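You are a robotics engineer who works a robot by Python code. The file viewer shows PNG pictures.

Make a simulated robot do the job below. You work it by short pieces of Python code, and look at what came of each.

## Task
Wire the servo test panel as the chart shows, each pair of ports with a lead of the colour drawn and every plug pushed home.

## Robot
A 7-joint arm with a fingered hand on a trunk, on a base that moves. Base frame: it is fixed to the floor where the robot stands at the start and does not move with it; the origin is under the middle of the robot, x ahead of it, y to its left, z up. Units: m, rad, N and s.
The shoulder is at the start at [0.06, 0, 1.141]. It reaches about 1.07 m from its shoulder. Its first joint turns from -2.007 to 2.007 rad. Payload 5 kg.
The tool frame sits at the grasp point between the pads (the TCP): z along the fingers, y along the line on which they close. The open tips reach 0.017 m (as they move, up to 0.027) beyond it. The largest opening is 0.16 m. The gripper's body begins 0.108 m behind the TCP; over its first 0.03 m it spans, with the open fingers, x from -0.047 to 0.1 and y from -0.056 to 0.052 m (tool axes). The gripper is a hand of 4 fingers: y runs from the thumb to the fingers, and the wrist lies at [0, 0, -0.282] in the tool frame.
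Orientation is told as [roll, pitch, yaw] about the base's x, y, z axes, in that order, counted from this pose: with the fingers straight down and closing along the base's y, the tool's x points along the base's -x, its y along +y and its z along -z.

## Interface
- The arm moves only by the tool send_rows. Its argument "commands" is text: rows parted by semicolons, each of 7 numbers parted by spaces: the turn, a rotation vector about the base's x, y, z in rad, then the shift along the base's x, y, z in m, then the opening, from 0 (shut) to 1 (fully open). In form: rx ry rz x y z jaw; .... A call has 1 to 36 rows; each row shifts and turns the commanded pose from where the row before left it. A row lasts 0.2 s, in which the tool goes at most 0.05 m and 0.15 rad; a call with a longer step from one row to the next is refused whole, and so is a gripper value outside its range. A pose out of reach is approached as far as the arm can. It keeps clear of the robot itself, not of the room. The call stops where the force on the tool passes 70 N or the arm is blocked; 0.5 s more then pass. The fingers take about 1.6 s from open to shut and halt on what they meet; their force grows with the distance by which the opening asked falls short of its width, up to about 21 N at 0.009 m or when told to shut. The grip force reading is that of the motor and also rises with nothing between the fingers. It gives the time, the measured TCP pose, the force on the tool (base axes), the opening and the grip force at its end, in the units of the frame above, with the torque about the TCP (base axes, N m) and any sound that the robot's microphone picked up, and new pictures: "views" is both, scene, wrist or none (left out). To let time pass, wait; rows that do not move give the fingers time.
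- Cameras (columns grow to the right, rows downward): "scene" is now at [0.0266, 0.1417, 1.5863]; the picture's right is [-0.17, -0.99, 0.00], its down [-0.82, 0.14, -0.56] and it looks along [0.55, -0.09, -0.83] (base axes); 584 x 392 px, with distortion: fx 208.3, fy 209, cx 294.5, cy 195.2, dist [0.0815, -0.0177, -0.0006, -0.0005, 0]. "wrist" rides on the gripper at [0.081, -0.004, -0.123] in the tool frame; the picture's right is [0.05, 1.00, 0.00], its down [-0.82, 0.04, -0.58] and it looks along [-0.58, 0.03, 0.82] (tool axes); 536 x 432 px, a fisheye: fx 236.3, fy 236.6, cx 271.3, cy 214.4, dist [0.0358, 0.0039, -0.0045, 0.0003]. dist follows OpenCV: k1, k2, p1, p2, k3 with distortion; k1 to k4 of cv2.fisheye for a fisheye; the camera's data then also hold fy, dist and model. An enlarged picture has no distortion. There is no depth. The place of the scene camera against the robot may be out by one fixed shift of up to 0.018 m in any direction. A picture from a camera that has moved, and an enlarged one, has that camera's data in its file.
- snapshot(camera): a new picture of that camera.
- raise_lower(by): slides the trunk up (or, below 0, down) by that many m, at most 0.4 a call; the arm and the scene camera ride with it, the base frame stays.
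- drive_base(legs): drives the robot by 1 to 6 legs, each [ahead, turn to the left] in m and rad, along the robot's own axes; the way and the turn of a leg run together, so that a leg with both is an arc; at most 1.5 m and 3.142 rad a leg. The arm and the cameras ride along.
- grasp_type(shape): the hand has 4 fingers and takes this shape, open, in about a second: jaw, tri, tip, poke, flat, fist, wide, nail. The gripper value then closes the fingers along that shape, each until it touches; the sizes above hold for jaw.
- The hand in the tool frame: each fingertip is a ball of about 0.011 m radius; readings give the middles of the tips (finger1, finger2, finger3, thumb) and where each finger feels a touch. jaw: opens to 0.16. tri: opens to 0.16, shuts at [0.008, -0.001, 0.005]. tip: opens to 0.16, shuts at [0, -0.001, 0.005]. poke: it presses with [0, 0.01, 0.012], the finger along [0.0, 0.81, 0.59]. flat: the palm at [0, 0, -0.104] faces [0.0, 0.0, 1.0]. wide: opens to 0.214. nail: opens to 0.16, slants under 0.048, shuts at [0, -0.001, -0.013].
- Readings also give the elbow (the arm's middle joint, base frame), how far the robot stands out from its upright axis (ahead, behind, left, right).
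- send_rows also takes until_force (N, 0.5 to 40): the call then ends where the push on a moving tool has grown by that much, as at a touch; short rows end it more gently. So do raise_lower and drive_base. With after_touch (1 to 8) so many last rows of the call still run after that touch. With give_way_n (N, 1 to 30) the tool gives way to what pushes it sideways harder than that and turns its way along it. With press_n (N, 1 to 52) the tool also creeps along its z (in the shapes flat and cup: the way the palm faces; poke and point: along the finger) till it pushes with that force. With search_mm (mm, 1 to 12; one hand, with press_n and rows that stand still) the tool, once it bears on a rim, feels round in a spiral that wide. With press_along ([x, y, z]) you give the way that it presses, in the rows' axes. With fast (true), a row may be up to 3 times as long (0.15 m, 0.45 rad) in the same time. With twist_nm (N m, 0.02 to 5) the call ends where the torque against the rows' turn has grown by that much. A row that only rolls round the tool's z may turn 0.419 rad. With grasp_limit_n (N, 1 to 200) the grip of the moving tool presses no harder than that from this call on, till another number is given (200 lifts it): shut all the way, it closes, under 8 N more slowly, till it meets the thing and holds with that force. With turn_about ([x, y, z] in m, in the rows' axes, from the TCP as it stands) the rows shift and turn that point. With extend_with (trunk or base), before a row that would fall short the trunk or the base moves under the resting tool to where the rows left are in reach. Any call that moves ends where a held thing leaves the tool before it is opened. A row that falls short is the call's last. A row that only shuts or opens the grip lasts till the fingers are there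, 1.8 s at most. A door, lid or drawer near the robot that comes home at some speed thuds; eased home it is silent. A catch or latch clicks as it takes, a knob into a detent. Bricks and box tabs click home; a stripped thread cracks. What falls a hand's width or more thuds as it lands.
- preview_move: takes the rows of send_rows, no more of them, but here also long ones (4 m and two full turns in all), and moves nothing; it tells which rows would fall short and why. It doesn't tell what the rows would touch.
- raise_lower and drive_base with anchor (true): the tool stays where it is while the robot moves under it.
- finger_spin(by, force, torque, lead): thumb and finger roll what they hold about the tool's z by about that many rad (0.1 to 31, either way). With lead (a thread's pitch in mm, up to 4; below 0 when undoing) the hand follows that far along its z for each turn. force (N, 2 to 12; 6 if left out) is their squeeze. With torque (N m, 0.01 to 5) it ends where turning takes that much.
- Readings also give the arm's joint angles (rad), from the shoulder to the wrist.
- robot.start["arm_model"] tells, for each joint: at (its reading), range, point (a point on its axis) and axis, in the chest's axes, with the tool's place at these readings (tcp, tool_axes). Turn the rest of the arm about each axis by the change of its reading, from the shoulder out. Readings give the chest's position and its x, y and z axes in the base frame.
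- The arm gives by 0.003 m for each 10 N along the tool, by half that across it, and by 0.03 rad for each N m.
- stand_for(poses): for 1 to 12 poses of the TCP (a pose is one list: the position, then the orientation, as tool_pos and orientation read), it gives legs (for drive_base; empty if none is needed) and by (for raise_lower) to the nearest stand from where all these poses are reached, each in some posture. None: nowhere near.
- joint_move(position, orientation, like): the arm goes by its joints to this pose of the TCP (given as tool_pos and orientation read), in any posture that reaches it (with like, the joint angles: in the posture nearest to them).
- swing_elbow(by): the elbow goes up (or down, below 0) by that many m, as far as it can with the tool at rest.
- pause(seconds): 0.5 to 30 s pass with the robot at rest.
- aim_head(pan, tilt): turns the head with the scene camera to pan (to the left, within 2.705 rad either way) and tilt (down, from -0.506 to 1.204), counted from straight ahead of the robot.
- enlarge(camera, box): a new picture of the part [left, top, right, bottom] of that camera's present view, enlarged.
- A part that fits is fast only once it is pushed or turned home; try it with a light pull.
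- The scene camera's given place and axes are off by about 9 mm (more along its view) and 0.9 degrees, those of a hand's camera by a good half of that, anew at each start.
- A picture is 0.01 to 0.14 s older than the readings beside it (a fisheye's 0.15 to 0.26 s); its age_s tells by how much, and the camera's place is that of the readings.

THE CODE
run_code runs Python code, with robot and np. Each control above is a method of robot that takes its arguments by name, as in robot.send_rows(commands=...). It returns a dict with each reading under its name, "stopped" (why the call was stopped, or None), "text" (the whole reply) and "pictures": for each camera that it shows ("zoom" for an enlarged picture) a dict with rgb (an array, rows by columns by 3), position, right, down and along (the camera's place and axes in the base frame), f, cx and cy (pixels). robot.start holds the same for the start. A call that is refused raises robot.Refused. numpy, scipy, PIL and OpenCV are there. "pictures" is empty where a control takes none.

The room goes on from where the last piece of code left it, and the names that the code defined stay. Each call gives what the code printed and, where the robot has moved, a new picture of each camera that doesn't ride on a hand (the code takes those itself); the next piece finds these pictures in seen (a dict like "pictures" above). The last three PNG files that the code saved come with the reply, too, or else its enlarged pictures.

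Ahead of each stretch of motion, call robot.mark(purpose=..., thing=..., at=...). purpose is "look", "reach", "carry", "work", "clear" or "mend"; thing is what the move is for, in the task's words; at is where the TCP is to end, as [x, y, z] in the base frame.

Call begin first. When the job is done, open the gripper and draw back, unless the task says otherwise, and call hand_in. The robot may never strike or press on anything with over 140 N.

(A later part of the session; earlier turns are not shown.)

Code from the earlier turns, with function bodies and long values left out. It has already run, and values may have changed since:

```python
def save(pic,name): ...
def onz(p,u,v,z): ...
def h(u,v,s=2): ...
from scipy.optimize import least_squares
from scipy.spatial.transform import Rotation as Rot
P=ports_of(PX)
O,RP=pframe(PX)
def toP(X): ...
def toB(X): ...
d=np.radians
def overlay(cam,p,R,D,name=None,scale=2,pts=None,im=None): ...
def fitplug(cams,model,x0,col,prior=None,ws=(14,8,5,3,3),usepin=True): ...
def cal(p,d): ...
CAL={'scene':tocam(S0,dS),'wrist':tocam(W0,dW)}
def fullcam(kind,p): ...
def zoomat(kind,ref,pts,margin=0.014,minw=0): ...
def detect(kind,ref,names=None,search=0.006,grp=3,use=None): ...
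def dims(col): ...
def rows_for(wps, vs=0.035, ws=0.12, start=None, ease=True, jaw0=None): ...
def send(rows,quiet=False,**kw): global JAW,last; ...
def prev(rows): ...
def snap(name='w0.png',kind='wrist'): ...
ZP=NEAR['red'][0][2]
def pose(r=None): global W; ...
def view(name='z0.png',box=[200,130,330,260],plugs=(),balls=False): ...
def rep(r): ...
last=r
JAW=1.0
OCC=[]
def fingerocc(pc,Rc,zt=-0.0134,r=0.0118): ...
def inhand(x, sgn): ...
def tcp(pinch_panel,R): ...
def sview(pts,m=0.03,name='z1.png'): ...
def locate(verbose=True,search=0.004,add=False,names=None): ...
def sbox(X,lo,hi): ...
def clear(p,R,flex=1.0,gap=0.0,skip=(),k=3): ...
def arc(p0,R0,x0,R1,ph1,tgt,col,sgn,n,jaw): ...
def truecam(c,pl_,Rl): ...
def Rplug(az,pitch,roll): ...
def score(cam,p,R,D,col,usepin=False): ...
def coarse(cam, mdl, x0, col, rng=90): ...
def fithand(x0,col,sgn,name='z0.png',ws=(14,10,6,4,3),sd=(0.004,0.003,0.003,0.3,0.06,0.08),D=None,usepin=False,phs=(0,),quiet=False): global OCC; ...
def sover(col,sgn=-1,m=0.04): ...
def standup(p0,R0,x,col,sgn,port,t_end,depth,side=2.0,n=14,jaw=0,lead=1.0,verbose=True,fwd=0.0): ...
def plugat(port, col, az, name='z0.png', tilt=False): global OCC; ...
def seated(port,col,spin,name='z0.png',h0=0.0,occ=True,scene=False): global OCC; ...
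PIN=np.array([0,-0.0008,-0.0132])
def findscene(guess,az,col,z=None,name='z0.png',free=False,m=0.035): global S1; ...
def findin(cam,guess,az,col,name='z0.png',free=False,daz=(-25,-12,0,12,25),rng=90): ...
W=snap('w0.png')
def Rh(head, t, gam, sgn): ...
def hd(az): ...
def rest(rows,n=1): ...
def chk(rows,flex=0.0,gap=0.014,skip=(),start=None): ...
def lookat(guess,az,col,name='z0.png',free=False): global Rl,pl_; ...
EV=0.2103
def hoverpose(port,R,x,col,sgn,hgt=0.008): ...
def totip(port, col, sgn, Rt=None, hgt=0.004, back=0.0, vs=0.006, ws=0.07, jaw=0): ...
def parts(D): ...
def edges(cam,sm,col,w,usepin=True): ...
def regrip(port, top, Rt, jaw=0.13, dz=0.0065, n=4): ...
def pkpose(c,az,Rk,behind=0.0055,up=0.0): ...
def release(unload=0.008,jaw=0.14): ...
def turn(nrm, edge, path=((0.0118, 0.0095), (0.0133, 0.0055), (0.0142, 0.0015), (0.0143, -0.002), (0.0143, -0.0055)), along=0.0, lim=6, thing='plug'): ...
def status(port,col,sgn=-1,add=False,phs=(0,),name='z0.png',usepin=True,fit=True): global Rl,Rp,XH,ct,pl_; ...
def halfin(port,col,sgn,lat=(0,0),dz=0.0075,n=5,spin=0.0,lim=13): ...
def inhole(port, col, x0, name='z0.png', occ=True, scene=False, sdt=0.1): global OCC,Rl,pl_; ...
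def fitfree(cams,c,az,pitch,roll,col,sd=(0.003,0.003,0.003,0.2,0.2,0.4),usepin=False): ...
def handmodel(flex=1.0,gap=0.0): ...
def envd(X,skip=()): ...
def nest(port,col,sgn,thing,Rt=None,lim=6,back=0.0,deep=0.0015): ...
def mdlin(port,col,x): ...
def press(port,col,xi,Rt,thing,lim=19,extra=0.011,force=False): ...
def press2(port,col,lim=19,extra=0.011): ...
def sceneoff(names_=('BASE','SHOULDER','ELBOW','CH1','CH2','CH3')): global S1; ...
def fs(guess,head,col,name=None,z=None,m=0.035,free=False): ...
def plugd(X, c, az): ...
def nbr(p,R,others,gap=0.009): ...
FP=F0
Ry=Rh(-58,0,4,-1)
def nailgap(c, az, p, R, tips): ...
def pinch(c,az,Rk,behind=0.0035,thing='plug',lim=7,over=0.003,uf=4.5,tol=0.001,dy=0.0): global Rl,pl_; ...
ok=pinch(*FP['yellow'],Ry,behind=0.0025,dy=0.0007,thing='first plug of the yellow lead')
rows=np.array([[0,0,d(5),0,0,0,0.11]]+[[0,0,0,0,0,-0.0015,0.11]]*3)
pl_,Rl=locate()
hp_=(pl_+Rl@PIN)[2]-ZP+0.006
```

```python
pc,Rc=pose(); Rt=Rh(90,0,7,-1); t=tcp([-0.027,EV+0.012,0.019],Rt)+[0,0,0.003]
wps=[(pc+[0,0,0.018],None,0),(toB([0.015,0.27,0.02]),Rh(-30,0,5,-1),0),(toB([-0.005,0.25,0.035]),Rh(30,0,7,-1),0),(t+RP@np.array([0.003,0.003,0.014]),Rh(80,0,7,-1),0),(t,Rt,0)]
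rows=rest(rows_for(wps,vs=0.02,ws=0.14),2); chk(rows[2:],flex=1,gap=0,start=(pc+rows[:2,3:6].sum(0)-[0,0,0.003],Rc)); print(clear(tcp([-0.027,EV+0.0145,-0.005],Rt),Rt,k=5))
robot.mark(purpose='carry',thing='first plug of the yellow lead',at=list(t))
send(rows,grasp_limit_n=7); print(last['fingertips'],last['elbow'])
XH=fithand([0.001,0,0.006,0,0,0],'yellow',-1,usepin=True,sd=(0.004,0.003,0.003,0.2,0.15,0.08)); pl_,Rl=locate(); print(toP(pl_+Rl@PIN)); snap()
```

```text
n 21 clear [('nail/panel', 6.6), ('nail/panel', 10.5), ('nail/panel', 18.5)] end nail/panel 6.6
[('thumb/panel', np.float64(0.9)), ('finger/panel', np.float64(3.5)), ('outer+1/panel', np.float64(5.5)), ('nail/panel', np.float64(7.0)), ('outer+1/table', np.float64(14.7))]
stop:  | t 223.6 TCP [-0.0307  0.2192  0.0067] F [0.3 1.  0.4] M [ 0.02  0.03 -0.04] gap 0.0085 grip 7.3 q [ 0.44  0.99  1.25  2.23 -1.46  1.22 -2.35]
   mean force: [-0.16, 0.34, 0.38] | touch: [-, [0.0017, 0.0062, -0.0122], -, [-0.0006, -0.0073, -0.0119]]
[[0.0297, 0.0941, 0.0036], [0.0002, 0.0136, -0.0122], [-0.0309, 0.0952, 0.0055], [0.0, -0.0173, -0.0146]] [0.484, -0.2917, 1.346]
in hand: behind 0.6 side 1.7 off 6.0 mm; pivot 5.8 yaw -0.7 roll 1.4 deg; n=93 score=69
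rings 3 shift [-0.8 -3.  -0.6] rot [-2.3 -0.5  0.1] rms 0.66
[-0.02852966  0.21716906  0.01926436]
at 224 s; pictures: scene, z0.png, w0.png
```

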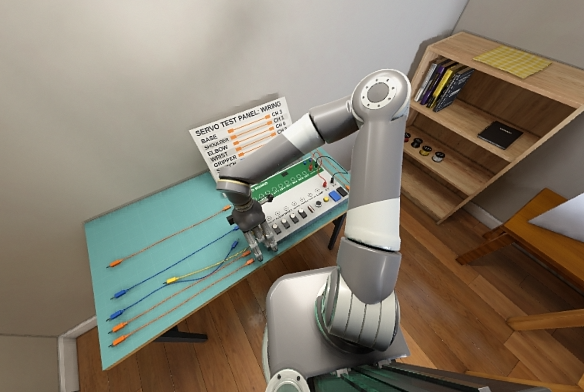

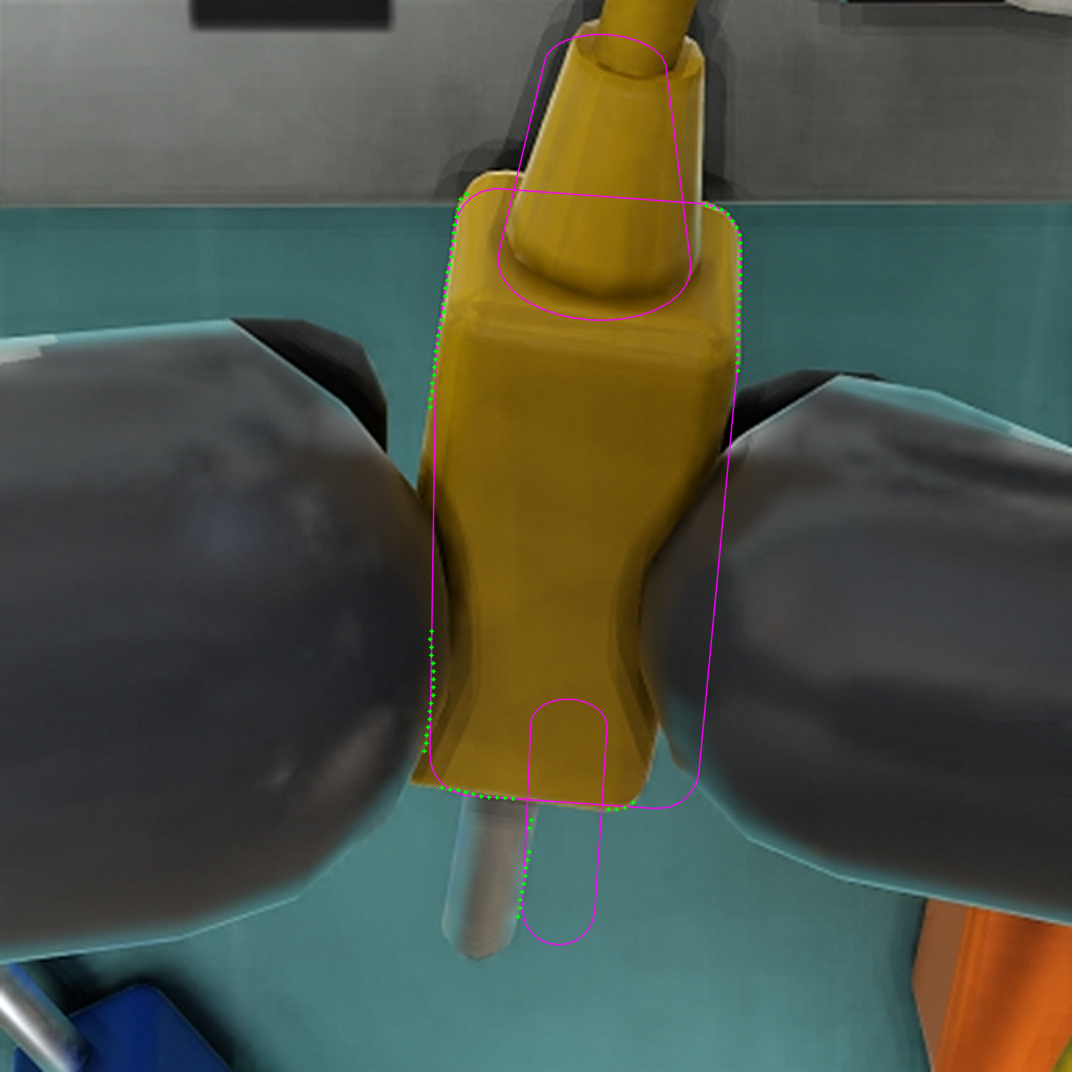

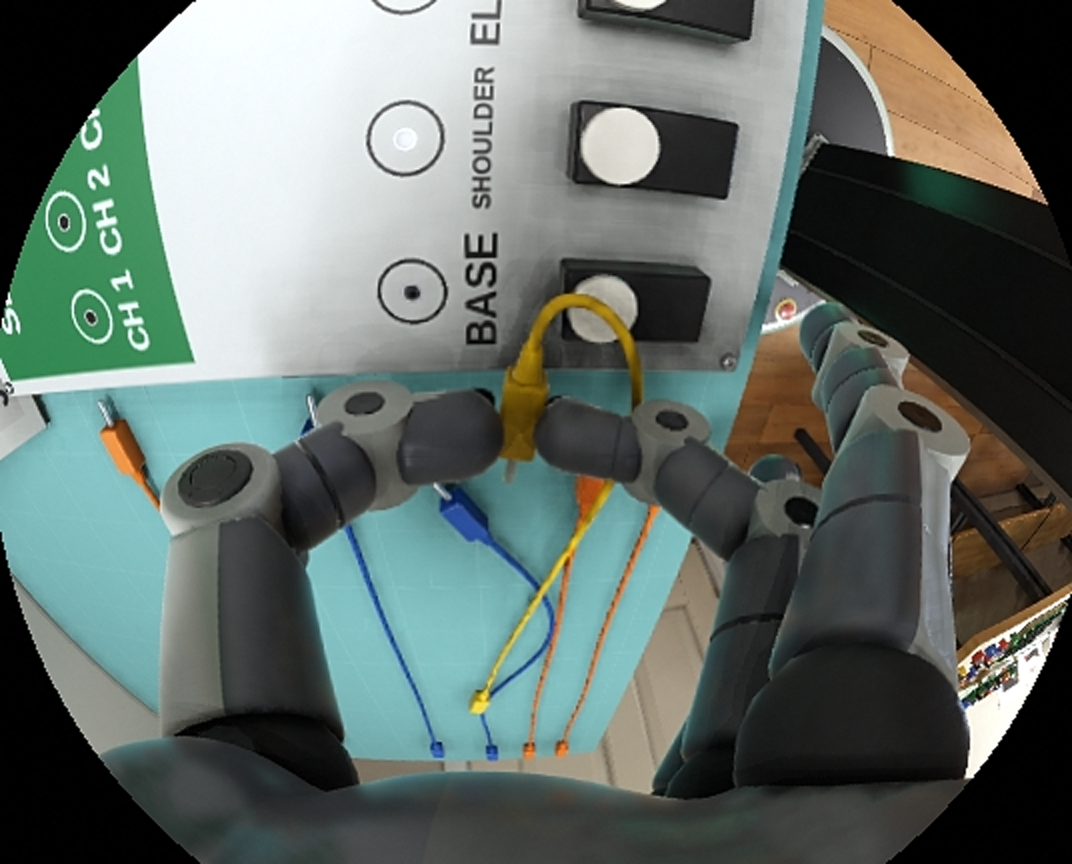

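```python
_loc0=locate
def locate(verbose=True,search=0.006,add=False,names=None): return _loc0(verbose,search,add,names)
def fithand(x0,col,sgn,name='z0.png',ws=(14,10,6,4,3),sd=(0.004,0.003,0.003,0.3,0.1,0.08),D=None,usepin=False,phs=(0,),yaws=(0,),quiet=False):
    global OCC,camH
    pc,Rc=pose(); D=D or dims(col)
    def mdl(x): p,R=inhand(x,sgn); return pc+Rc@p,Rc@R,D
    x0=np.array(x0,float); p,R,_=mdl(x0); cam=camH=cal(zoomat('wrist',W,[p+R[:,0]*0.024,p-R[:,0]*0.014],0.013),CAL['wrist'])
    OCC=fingerocc(pc,Rc,PIN[2],r=0.0108); out=[]
    for dph in phs:
      for dy in yaws:
        x=x0.copy(); x[3]+=d(dph); x[4]+=d(dy); S,v=coarse(cam,mdl,x,col); p,R,_=mdl(x)
        dep=(p-cam['position'])@cam['along']; dp=(cam['right']*S[0]+cam['down']*S[1])*dep/cam['f']; q=dp@R; x[:3]+=[q[0],q[1],-q[2]]
        xs=x.copy()
        try:
            x,E,f=fitplug([cam],mdl,x,col,prior=lambda x:(x-xs)/np.array(sd)*2,ws=ws,usepin=False)
            if usepin: x,E,f=fitplug([cam],mdl,x,col,prior=lambda x:(x-xs)/np.array(sd)*2,ws=(8,5,3,3),usepin=True)
        except ValueError: continue
        out.append((score(cam,*mdl(x),col,usepin),x,E,f))
    OCC=[]
    if not out: print('no plug seen'); save(cam,name or 'z0.png'); return None
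    s_,x,E,f=max(out,key=lambda t:t[0]); overlay(cam,*mdl(x),name=name,pts=[q for _,q in E[0]])
    if not quiet: print('in hand: behind %.1f side %.1f off %.1f mm; pivot %.1f yaw %.1f roll %.1f deg; n=%d score=%.0f'%(*(x[:3]*1000),*np.degrees(x[3:]),len(E[0]),s_))
    return x
XH=fithand([0.001,0,0.006,0,0,0],'yellow',-1,usepin=True,yaws=(-10,-5,0,5,10)); pl_,Rl=locate(); print(toP(pl_+Rl@PIN))
fw=truecam(cal(fullcam('wrist',W),CAL['wrist']),pl_,Rl); print([toP(onz(fw,*h(*q),O[2])).round(4) for q in((250,377),(660,370),(100,386))])
print({k:(v[3]*1000).round(1) for k,v in detect('wrist',W,search=0.006,grp=2).items()})
```

```text
in hand: behind -0.0 side 0.6 off 6.5 mm; pivot 1.3 yaw -6.8 roll 0.6 deg; n=128 score=121
rings 3 shift [-0.8 -3.  -0.6] rot [-2.3 -0.5  0.2] rms 0.65
[-0.02853095  0.21718075  0.01926013]
[array([0.0556, 0.209 , 0.    ]), array([-0.0744,  0.2093,  0.    ]), array([0.1227, 0.2085, 0.    ])]
{'BASE': array([0.9, 3.2, 0. ]), 'SHOULDER': array([0.8, 3. , 0. ]), 'CH1': array([1.4, 3.2, 0. ])}
at 224 s; pictures: z0.png
```

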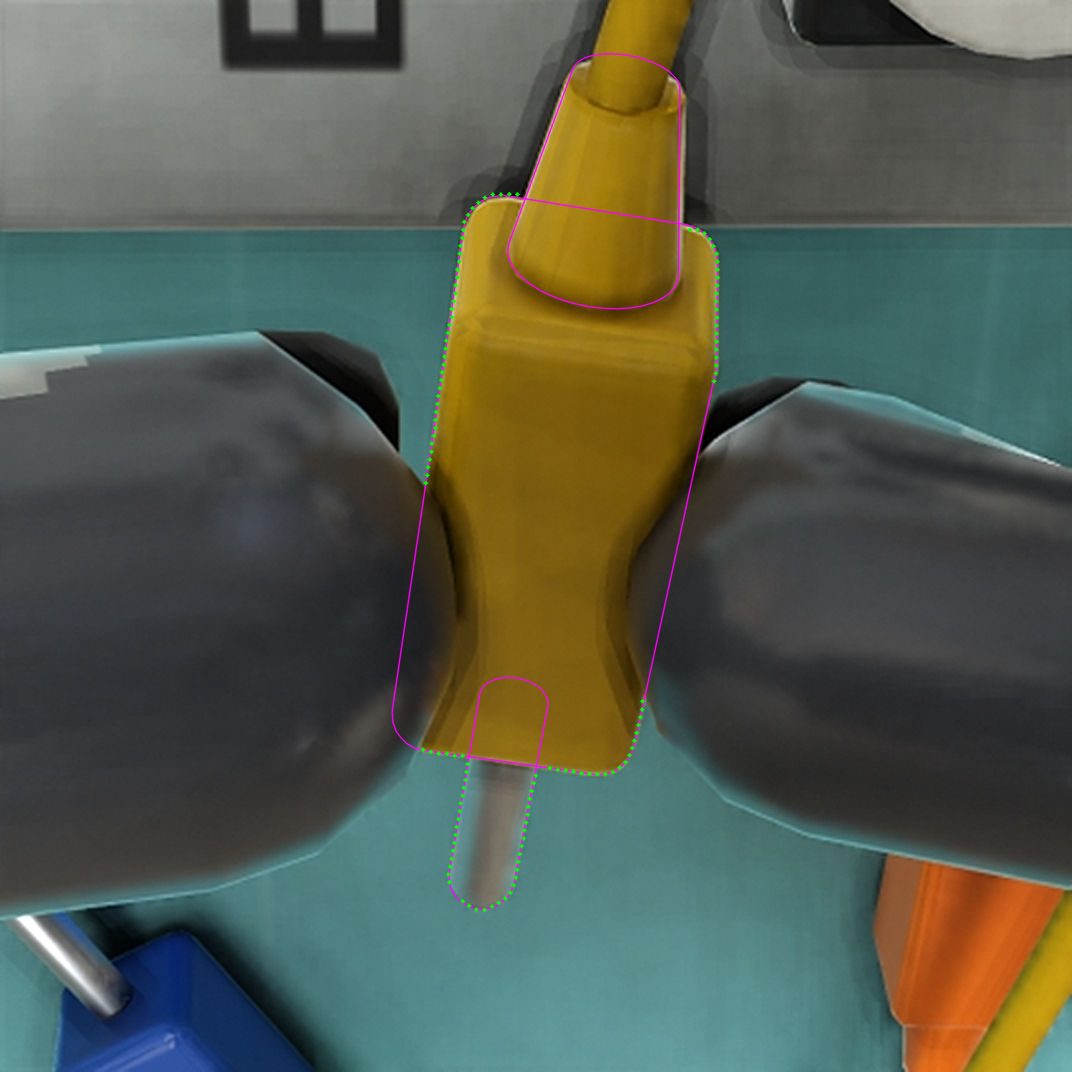

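```python
turn(90,0.2095,path=((0.0095,0.0145),(0.0115,0.0105),(0.0138,0.007),(0.0146,0.003),(0.0146,-0.001)),thing='first plug of the yellow lead',along=-0.0005)
x=XH.copy(); x[3]=d(36); x[2]=0.0055; x[4]=d(-3); XH=fithand(x,'yellow',-1,phs=(-12,0,12),yaws=(-4,2)); pl_,Rl=locate(); print(toP(pl_+Rl@PIN))
SO=sceneoff(('CH1','CH2','CH3','CH4','CH5')); cam=sview([toB([-0.13,0.15,-0.036]),toB([0.2,0.15,-0.036]),toB([-0.13,0.7,-0.036]),toB([0.2,0.7,-0.036])],0.01,'z1.png')
```

```text
n 7 clear [('thumb/panel', 0.0), ('thumb/panel', 0.8), ('nail/panel', 1.6)] end thumb/panel -0.0
stop:  | t 225.5 TCP [-0.0308  0.2262 -0.0129] F [-1.4  2.1  0.2] M [-0.03 -0.02  0.  ] gap 0.0081 grip 5.7 q [ 0.39  1.03  1.21  2.23 -1.52  1.2  -2.3 ]
   mean force: [-0.83, 1.9, 0.68] | touch: [-, [0.0012, 0.0063, -0.0118], -, [0.0037, -0.0059, -0.013]]
in hand: behind -0.6 side 1.2 off 2.2 mm; pivot 42.4 yaw -4.9 roll 1.9 deg; n=71 score=74
rings 2 shift [ 0.  -3.   0.7] rot [-1.6 -0.5 -0.7] rms 0.73
[-0.02808934  0.22537565 -0.00092431]
scene off [-0.8  0.3  0. ] 4
at 226 s; pictures: scene, z0.png, z1.png
```

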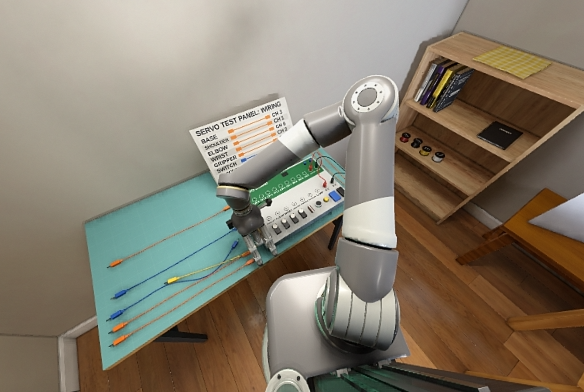

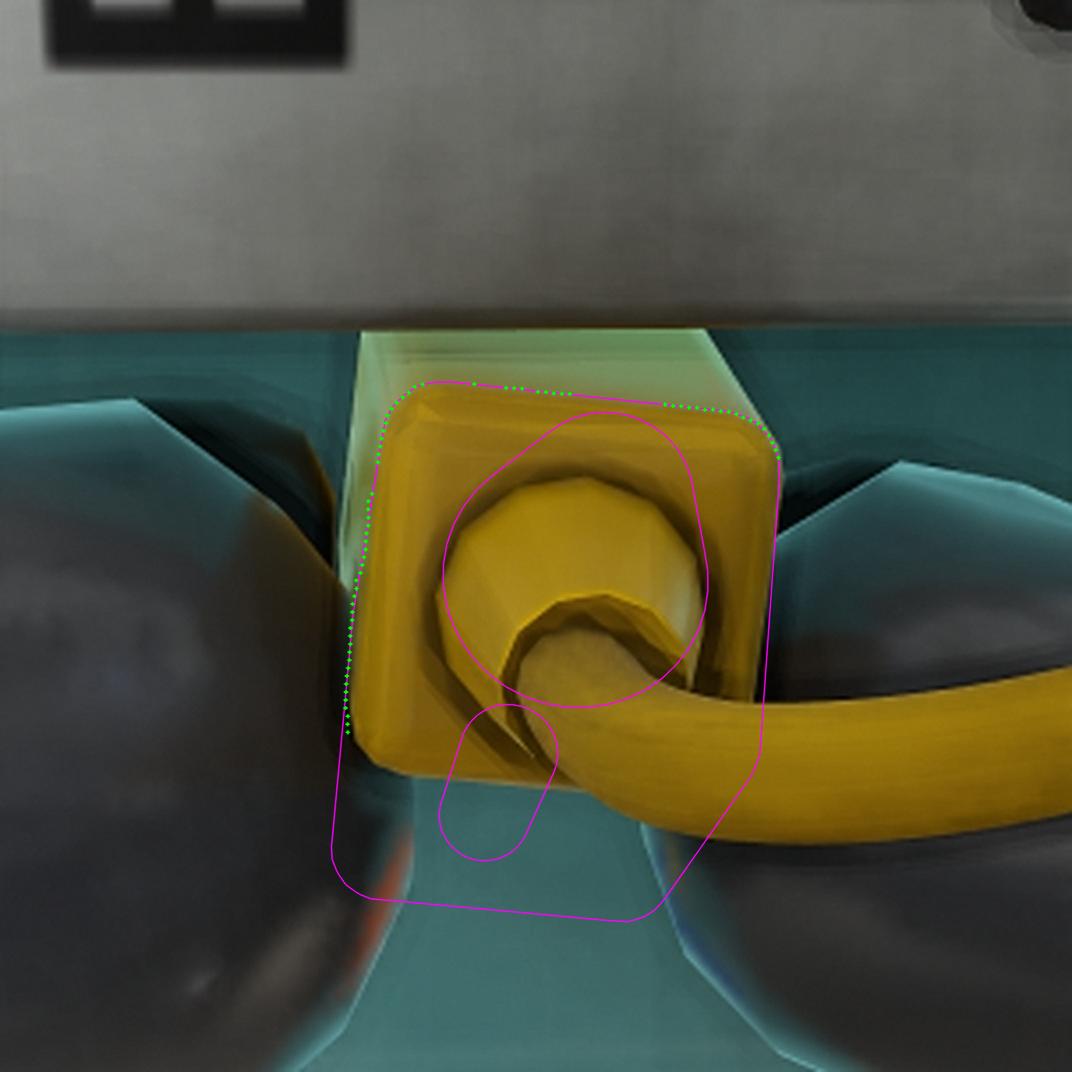

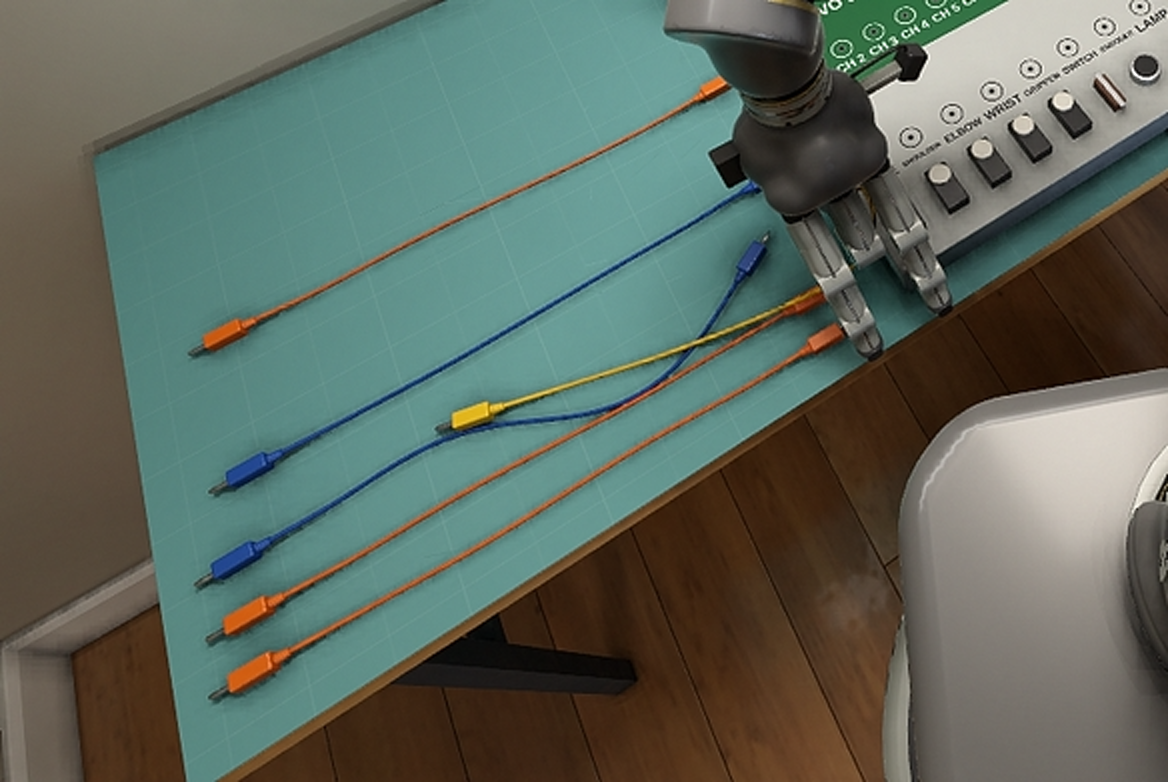

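```python
x=XH.copy(); x[:]=[0.0,0.0005,0.005,d(70),d(-4),0]; XH=fithand(x,'yellow',-1,phs=(-6,0,6),yaws=(-4,2),sd=(0.004,0.003,0.003,0.1,0.1,0.08)); snap(); print(last['fingertips'])
```

```text
in hand: behind -1.0 side 1.8 off 6.8 mm; pivot 63.9 yaw -1.2 roll -2.2 deg; n=123 score=85
[[0.0301, 0.1052, -0.0018], [0.0002, 0.0136, -0.0122], [-0.0301, 0.1053, -0.0007], [0.0004, -0.0156, -0.0156]]
at 226 s; pictures: z0.png, w0.png
```

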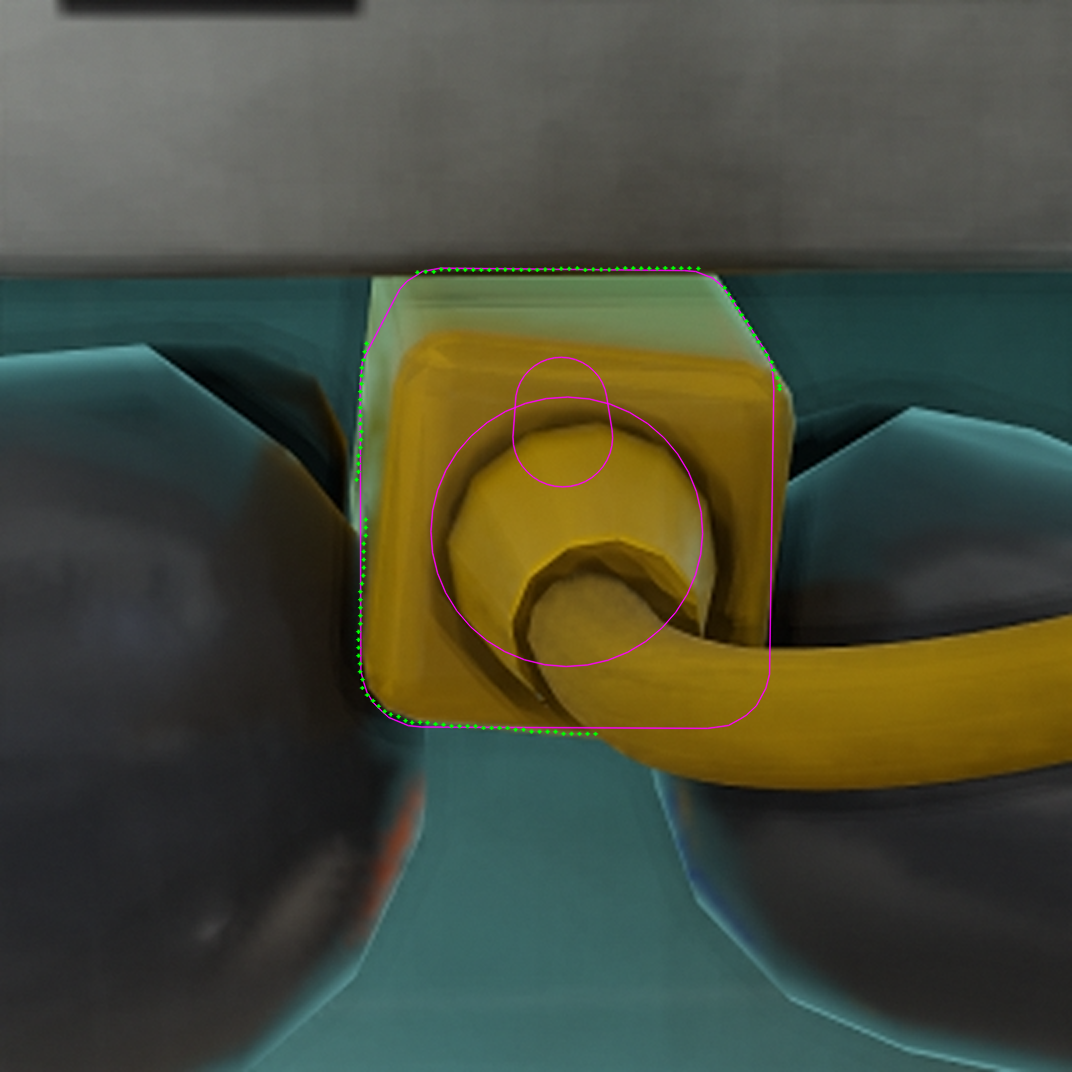

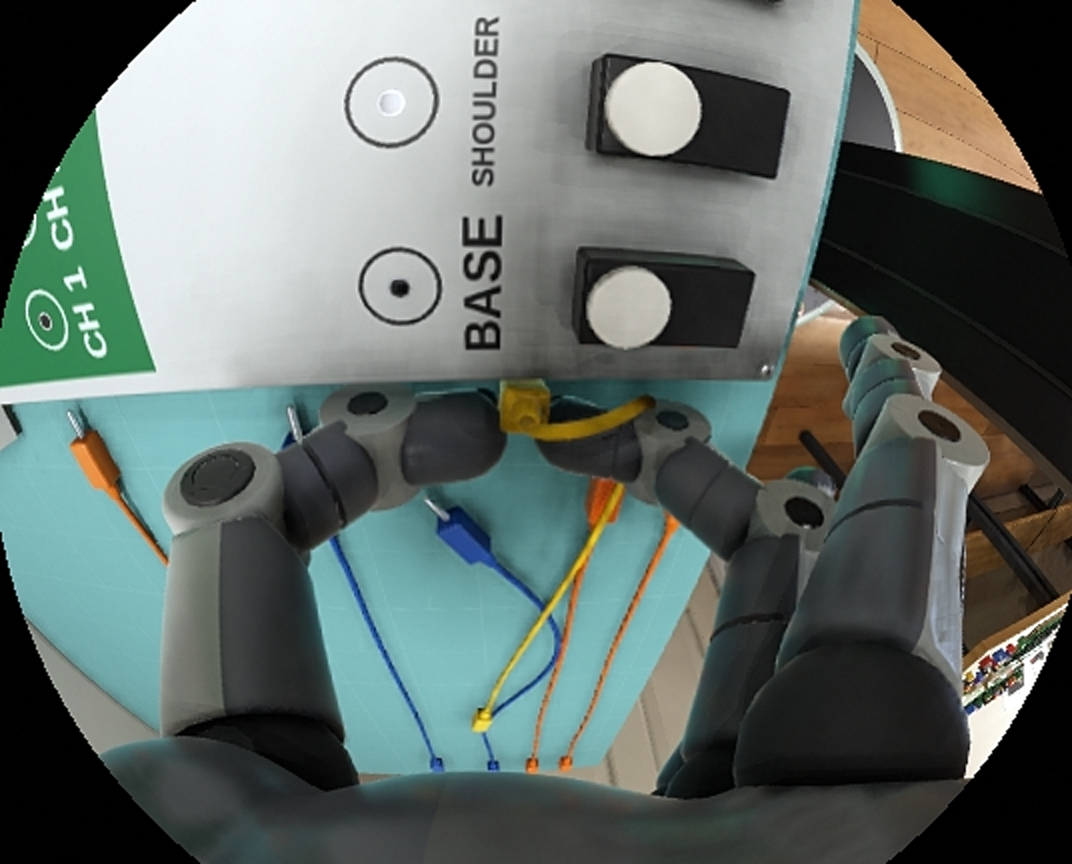

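```python
XH=np.array([-0.0005,0.001,0.0055,d(71),d(-4),0])
Rv=Rh(50,8,8,-1); pv=hoverpose('OUT',Rv,XH,'yellow',-1,0.012); print(clear(pv,Rv,k=4),clear(pv-[0,0,0.012],Rv,k=4))
pc,Rc=pose(); r0=np.array([np.r_[0,0,0,RP@np.array([0,0.0015,0.003]),0],np.r_[0,0,0,RP@np.array([0,0,0.01]),0]]); ps=pc+r0[:,3:6].sum(0)-RP@np.array([0,0.001,0.001])
wps=[(ps+[0,0,0.03],None,0),(toB([0.03,0.19,0.11]),Rh(80,0,7,-1),0),(toB([0.055,0.06,0.19]),Rh(60,3,7,-1),0),(toB([0.07,-0.08,0.185]),Rh(50,6,8,-1),0),(toB([0.095,-0.18,0.125]),Rv,0),(pv+RP@np.array([-0.003,-0.006,0.05]),Rv,0),(pv,Rv,0)]
rows=rest(rows_for(wps,vs=0.027,start=(ps,Rc)),2); chk(rows,flex=1,gap=0,start=(ps,Rc)); prev(np.r_[r0,rows])
```

```text
[('nail/MOTOR', np.float64(11.1)), ('thumb/MOTOR', np.float64(11.2)), ('thumb/parts', np.float64(17.5)), ('outer-1/panel', np.float64(18.6))] [('thumb/parts', np.float64(5.6)), ('outer-1/panel', np.float64(6.6)), ('thumb/MOTOR', np.float64(9.1)), ('nail/panel', np.float64(10.0))]
n 30 clear [('nail/MOTOR', 11.1), ('nail/panel', 12.8), ('nail/MOTOR', 13.7)] end nail/MOTOR 11.1
every row is in reach
fingertips at the last pose, as now bent (base frame): [[0.655, -0.238, 0.902], [0.751, -0.247, 0.897], [0.679, -0.184, 0.894], [0.778, -0.259, 0.896]]
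at 226 s; pictures: scene
```

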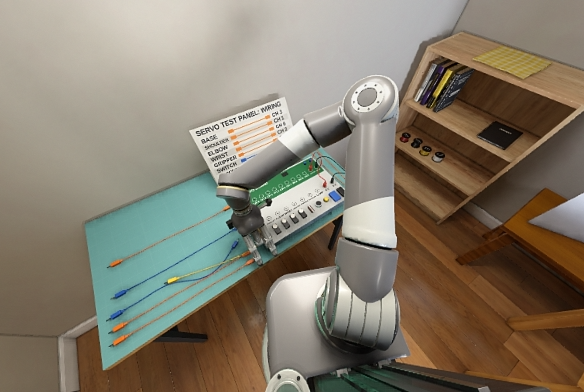

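```python
robot.mark(purpose='carry',thing='first plug of the yellow lead',at=list(pv))
send(r0,grasp_limit_n=7,quiet=True); send(rows); print(last['elbow'],last['fingertips'])
XH=fithand(XH,'yellow',-1,phs=(-20,-10,0,8),yaws=(-3,3),sd=(0.004,0.003,0.003,0.1,0.1,0.08)); status('OUT','yellow',-1,fit=False)
SO=sceneoff(('CH1','CH2','CH3','CH4','BASE')); cam=sview([toB([-0.13,-0.3,0]),toB([0.22,0.35,0]),toB([-0.13,0.35,0]),toB([0.22,-0.3,0])],0.01,'z2.png'); sover('yellow',-1,0.045)
```

```text
stop:  | t 233.8 TCP [ 0.1129 -0.1158  0.0258] F [-0.5  0.4  0.4] M [-0.02 -0.01 -0.01] gap 0.0046 grip 7.0 q [ 0.68  1.24  1.22  1.47 -1.71  1.78 -2.77]
   mean force: [0.11, -0.27, -0.33] | touch: [-, [0.0041, 0.0046, -0.002], -, [0.0041, -0.0068, -0.0015]]
[0.4617, -0.3874, 1.2611] [[0.0302, 0.0955, 0.0044], [0.0006, 0.0135, -0.0121], [-0.0295, 0.0949, 0.0046], [0.0006, -0.0147, -0.0139]]
in hand: behind -1.1 side 0.6 off 11.5 mm; pivot 44.0 yaw 2.0 roll 0.9 deg; n=97 score=74
rings 9 shift [-0.9 -1.3 -0.3] rot [-0.2  0.7 -0.9] rms 0.28
tip centre - hole (mm) [ 0.93  4.22 13.81] axis [ 0.283  0.561 -0.778] off vertical 38.9 [('nail/MOTOR', 8.6), ('thumb/MOTOR', 10.1), ('thumb/parts', 19.2)]
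scene off [-0.7  0.3  0. ] 4
at 234 s; pictures: scene, z0.png, z2.png, z1.png
```

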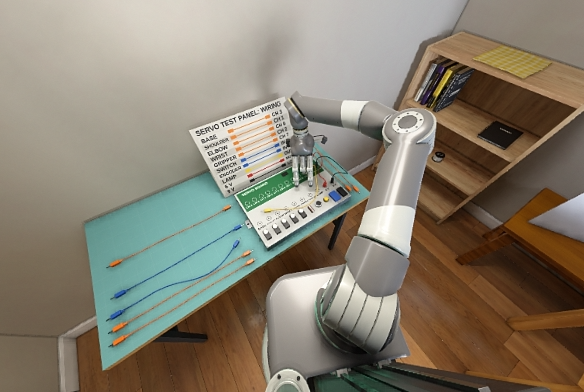

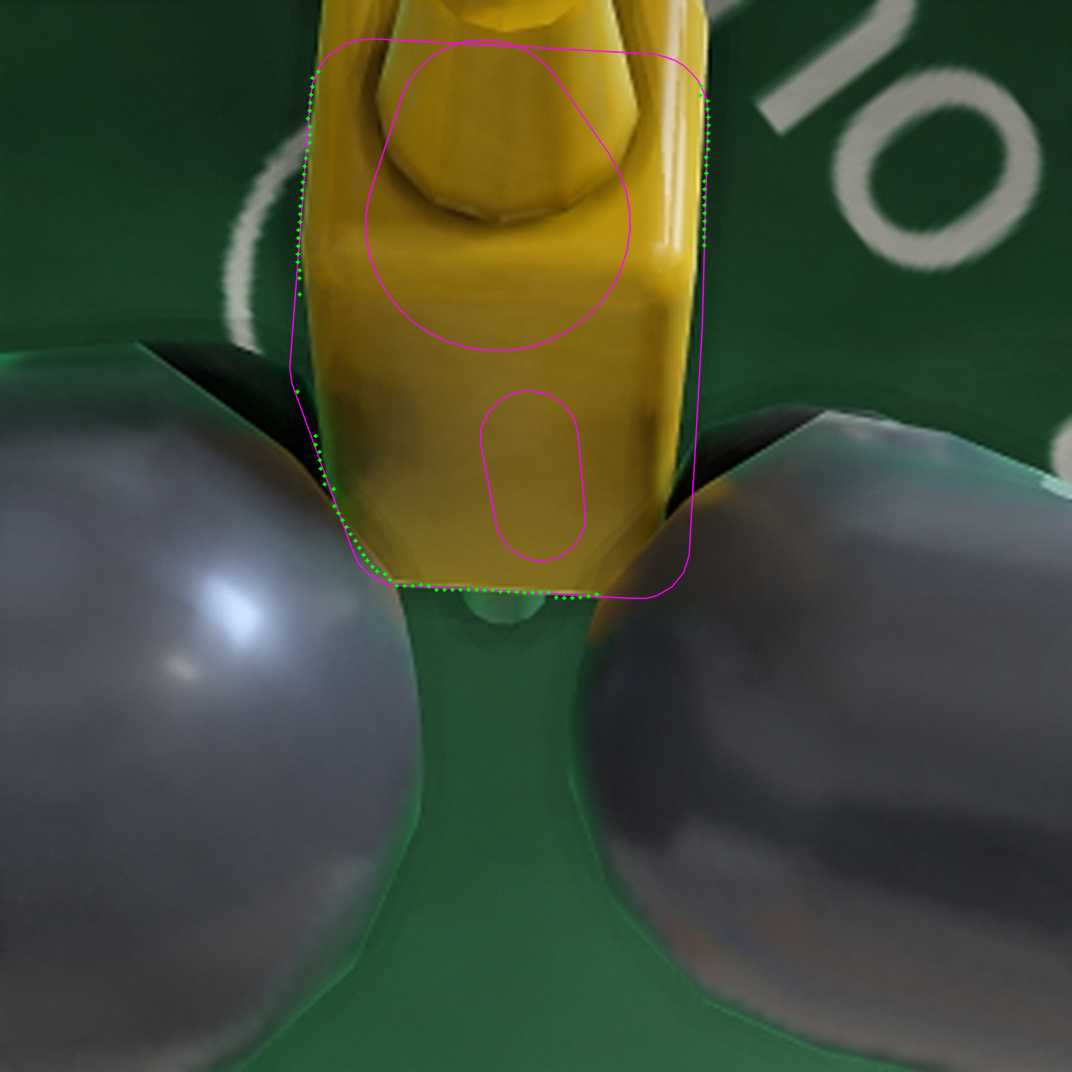

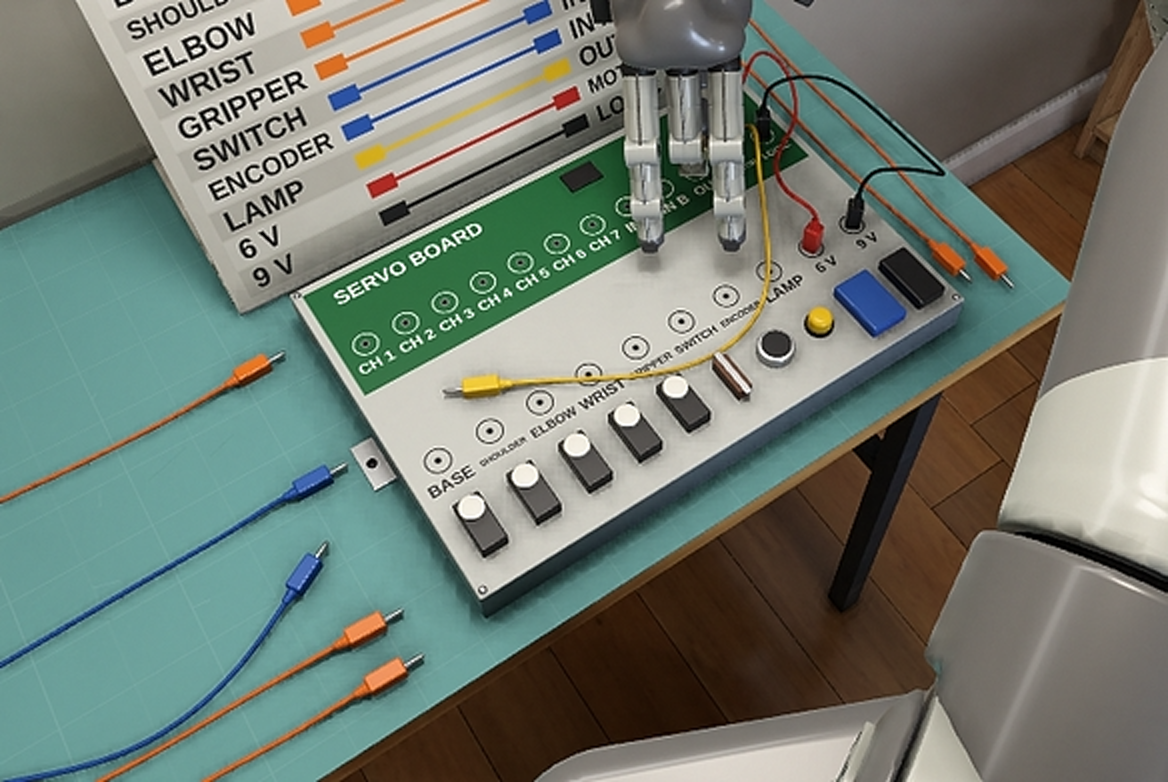

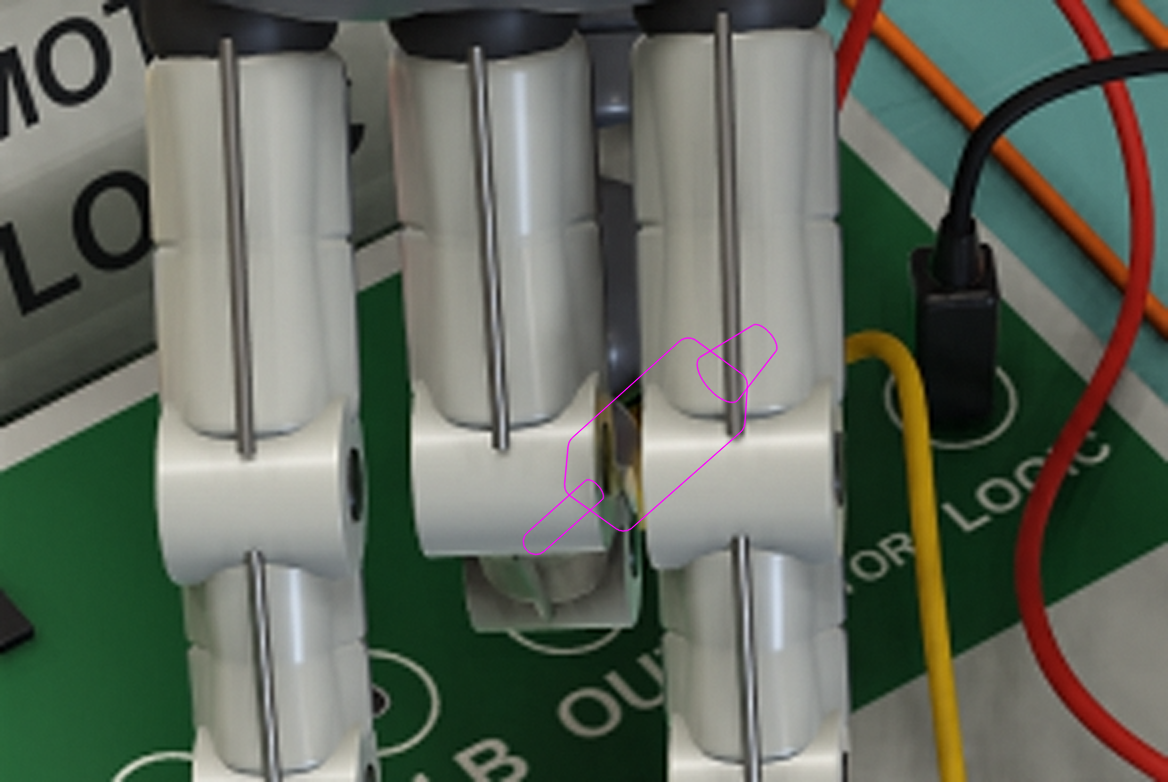

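```python
XH=fithand([-0.003,0.0005,0.013,d(30),0,0],'yellow',-1,phs=(-8,0,8),yaws=(0,),sd=(0.004,0.003,0.003,0.2,0.1,0.08),usepin=True); status('OUT','yellow',-1,fit=False)
p_,R_=inhand(XH,-1); print('nail contact in the plug frame',((np.array([0.0041,-0.001,-0.0018])-p_)@R_*1000).round(1)); snap()
```

```text
in hand: behind -3.3 side 0.2 off 12.7 mm; pivot 34.5 yaw -0.0 roll 0.9 deg; n=158 score=141
rings 9 shift [-0.9 -1.3 -0.3] rot [-0.2  0.7 -0.9] rms 0.28
tip centre - hole (mm) [ 3.26  4.7  15.49] axis [ 0.4    0.622 -0.673] off vertical 47.7 [('nail/MOTOR', 8.6), ('thumb/MOTOR', 10.1), ('thumb/parts', 19.2)]
nail contact in the plug frame [ 6.4 -0.6  1. ]
at 234 s; pictures: z0.png, w0.png
```

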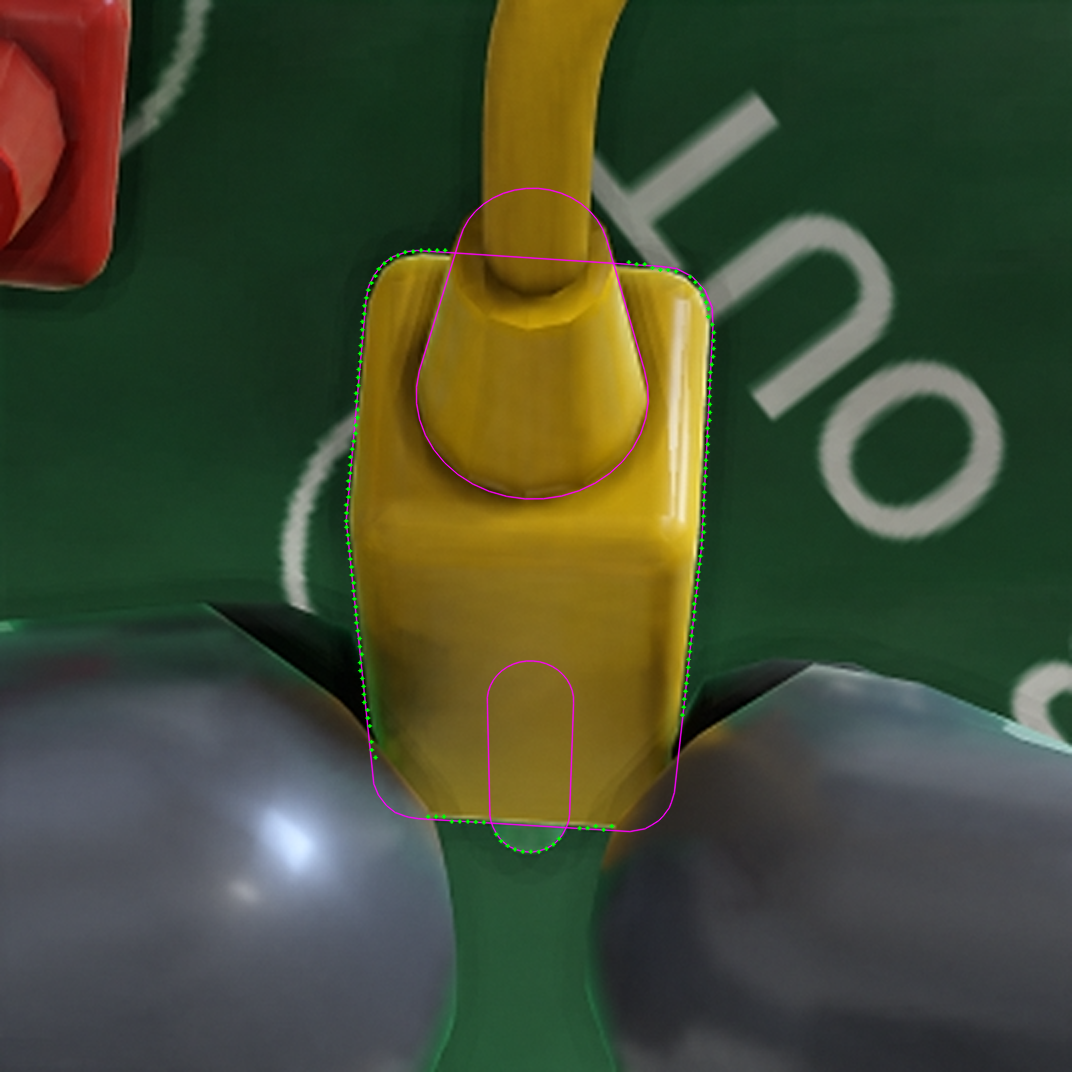

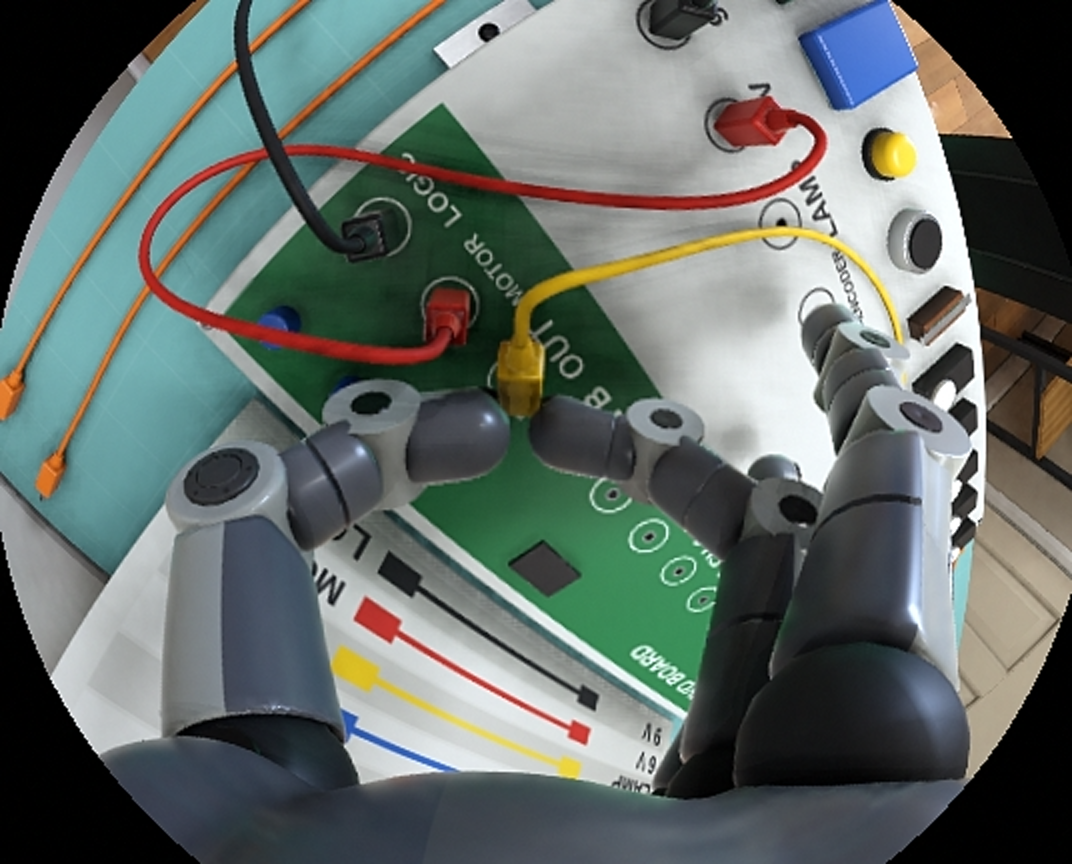

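```python
def reparam(p,R,sgn):
    # plug pose in the tool frame -> x
    def r(x): p_,R_=inhand(x,sgn); return np.r_[(p_-p)*100,(R_-R).ravel()]
    ax=R[:,0]; return least_squares(r,[0,0,0.005,np.arctan2(ax[2],sgn*ax[0]),0,0]).x
def standup(p0,R0,x,col,sgn,port,t_end,depth,side=2.0,n=14,jaw=0,lead=1.0,verbose=True,fwd=0.0,about=None,flex=1.0):
    from scipy.optimize import brentq
    C=PIN if about is None else np.array(about)
    pin,Rin=inhand(x,sgn); D=dims(col); cl=np.array([D[0]+D[4]-D[5],0,0]); piv=(C-pin)@Rin
    Rw0=R0@Rin; c0=p0+R0@(pin+Rin@cl); ax=Rw0[:,0]; down=np.array([0,0,-1.])
    yv=R0[:,1]*[1,1,0]; yv/=np.linalg.norm(yv); hv=np.cross(yv,[0,0,1.])*(-sgn)
    tgt=down*np.cos(d(side))+yv*np.sin(d(side))+hv*np.sin(d(fwd)); tgt/=np.linalg.norm(tgt)
    k=np.cross(ax,tgt); rv=k/np.linalg.norm(k)*np.arccos(ax@tgt)
    def hand(s,dl):
        Rw=Rot.from_rotvec(rv*s).as_matrix()@Rw0; Ri=Rin@Rot.from_euler('y',dl).as_matrix(); return Rw,Rw@Ri.T
    lean=lambda R:np.degrees(np.arcsin(-R[:,2]@hv))
    dl1=brentq(lambda dl:lean(hand(1,dl)[1])-t_end,-0.6,2.0); ps=[];Rs=[]; worst=[]
    for s in np.linspace(0,1,n+1):
        sp=min(1,s*lead); Rw,R=hand(sp,dl1*s); f=sp; zc=(c0-P[port])[2]+(-depth-(c0-P[port])[2])*(0.45*f+0.35*f*f+0.2*s)
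        lat=(c0-P[port])*[1,1,0]*max(0,1-2.5*s)+hv*0.0005*min(1,2.5*s)*(1-f)
        c=P[port]+lat+[0,0,zc]; pinch=c+Rw@(piv-cl); ps.append(pinch-R@C); Rs.append(R); worst.append(clear(ps[-1],R,flex=flex,skip=(port,),k=1)[0])
    Ri=Rin@Rot.from_euler('y',dl1).as_matrix(); x1=reparam(C-Ri@piv,Ri,sgn); standup.end=(ps[-1],Rs[-1]); standup.worst=min(w[1] for w in worst)
    if verbose: print('pivot by %.0f'%np.degrees(dl1),[(a,float(b)) for a,b in worst[::2]],'then',(x1[:3]*1000).round(1),'roll %.1f'%np.degrees(np.arcsin(Rs[-1][2,1])),'7 mm lower:',[(a,float(b)) for a,b in clear(ps[-1]-[0,0,0.007],Rs[-1],skip=(port,),k=3)])
    Q=Rot.from_matrix(np.array(Rs)); return np.c_[(Q[1:]*Q[:-1].inv()).as_rotvec(),np.diff(ps,axis=0),np.full(n,jaw)],x1
NAIL=np.array([0.0035,-0.001,-0.002])
for head in(-95,-100,-105):
    Rv=Rh(head,32,5,-1); pv=hoverpose('OUT',Rv,XH,'yellow',-1,0.0); print(head); standup(pv,Rv,XH,'yellow',-1,'OUT',t_end=27,depth=0.0005,side=1.5,n=6,about=NAIL)
```

```text
-95
pivot by 28 [('outer-1/chart', 4.8), ('outer-1/chart', 5.1), ('outer-1/chart', 5.0), ('outer-1/chart', 4.6)] then [1.6 0.2 9.7] roll 1.1 7 mm lower: [('outer-1/chart', 1.2), ('outer-1/panel', 4.4), ('nail/panel', 4.5)]
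-100
pivot by 28 [('outer-1/panel', 6.5), ('outer-1/panel', 5.4), ('outer-1/panel', 4.3), ('outer-1/panel', 3.1)] then [1.6 0.2 9.7] roll 1.1 7 mm lower: [('outer-1/panel', 0.5), ('finger/parts', 3.4), ('nail/panel', 4.5)]
-105
pivot by 28 [('outer-1/panel', 3.4), ('outer-1/panel', 2.0), ('outer-1/panel', 0.6), ('outer-1/panel', -0.9)] then [1.6 0.2 9.7] roll 1.1 7 mm lower: [('outer-1/panel', -3.7), ('finger/parts', 4.1), ('nail/panel', 4.5)]
at 234 s; pictures: none, as the robot has not moved
```

```python
import inspect
q=snap('z0.png'); q2=snap('z1.png','scene')
```

```text
at 234 s; pictures: z0.png, z1.png
```

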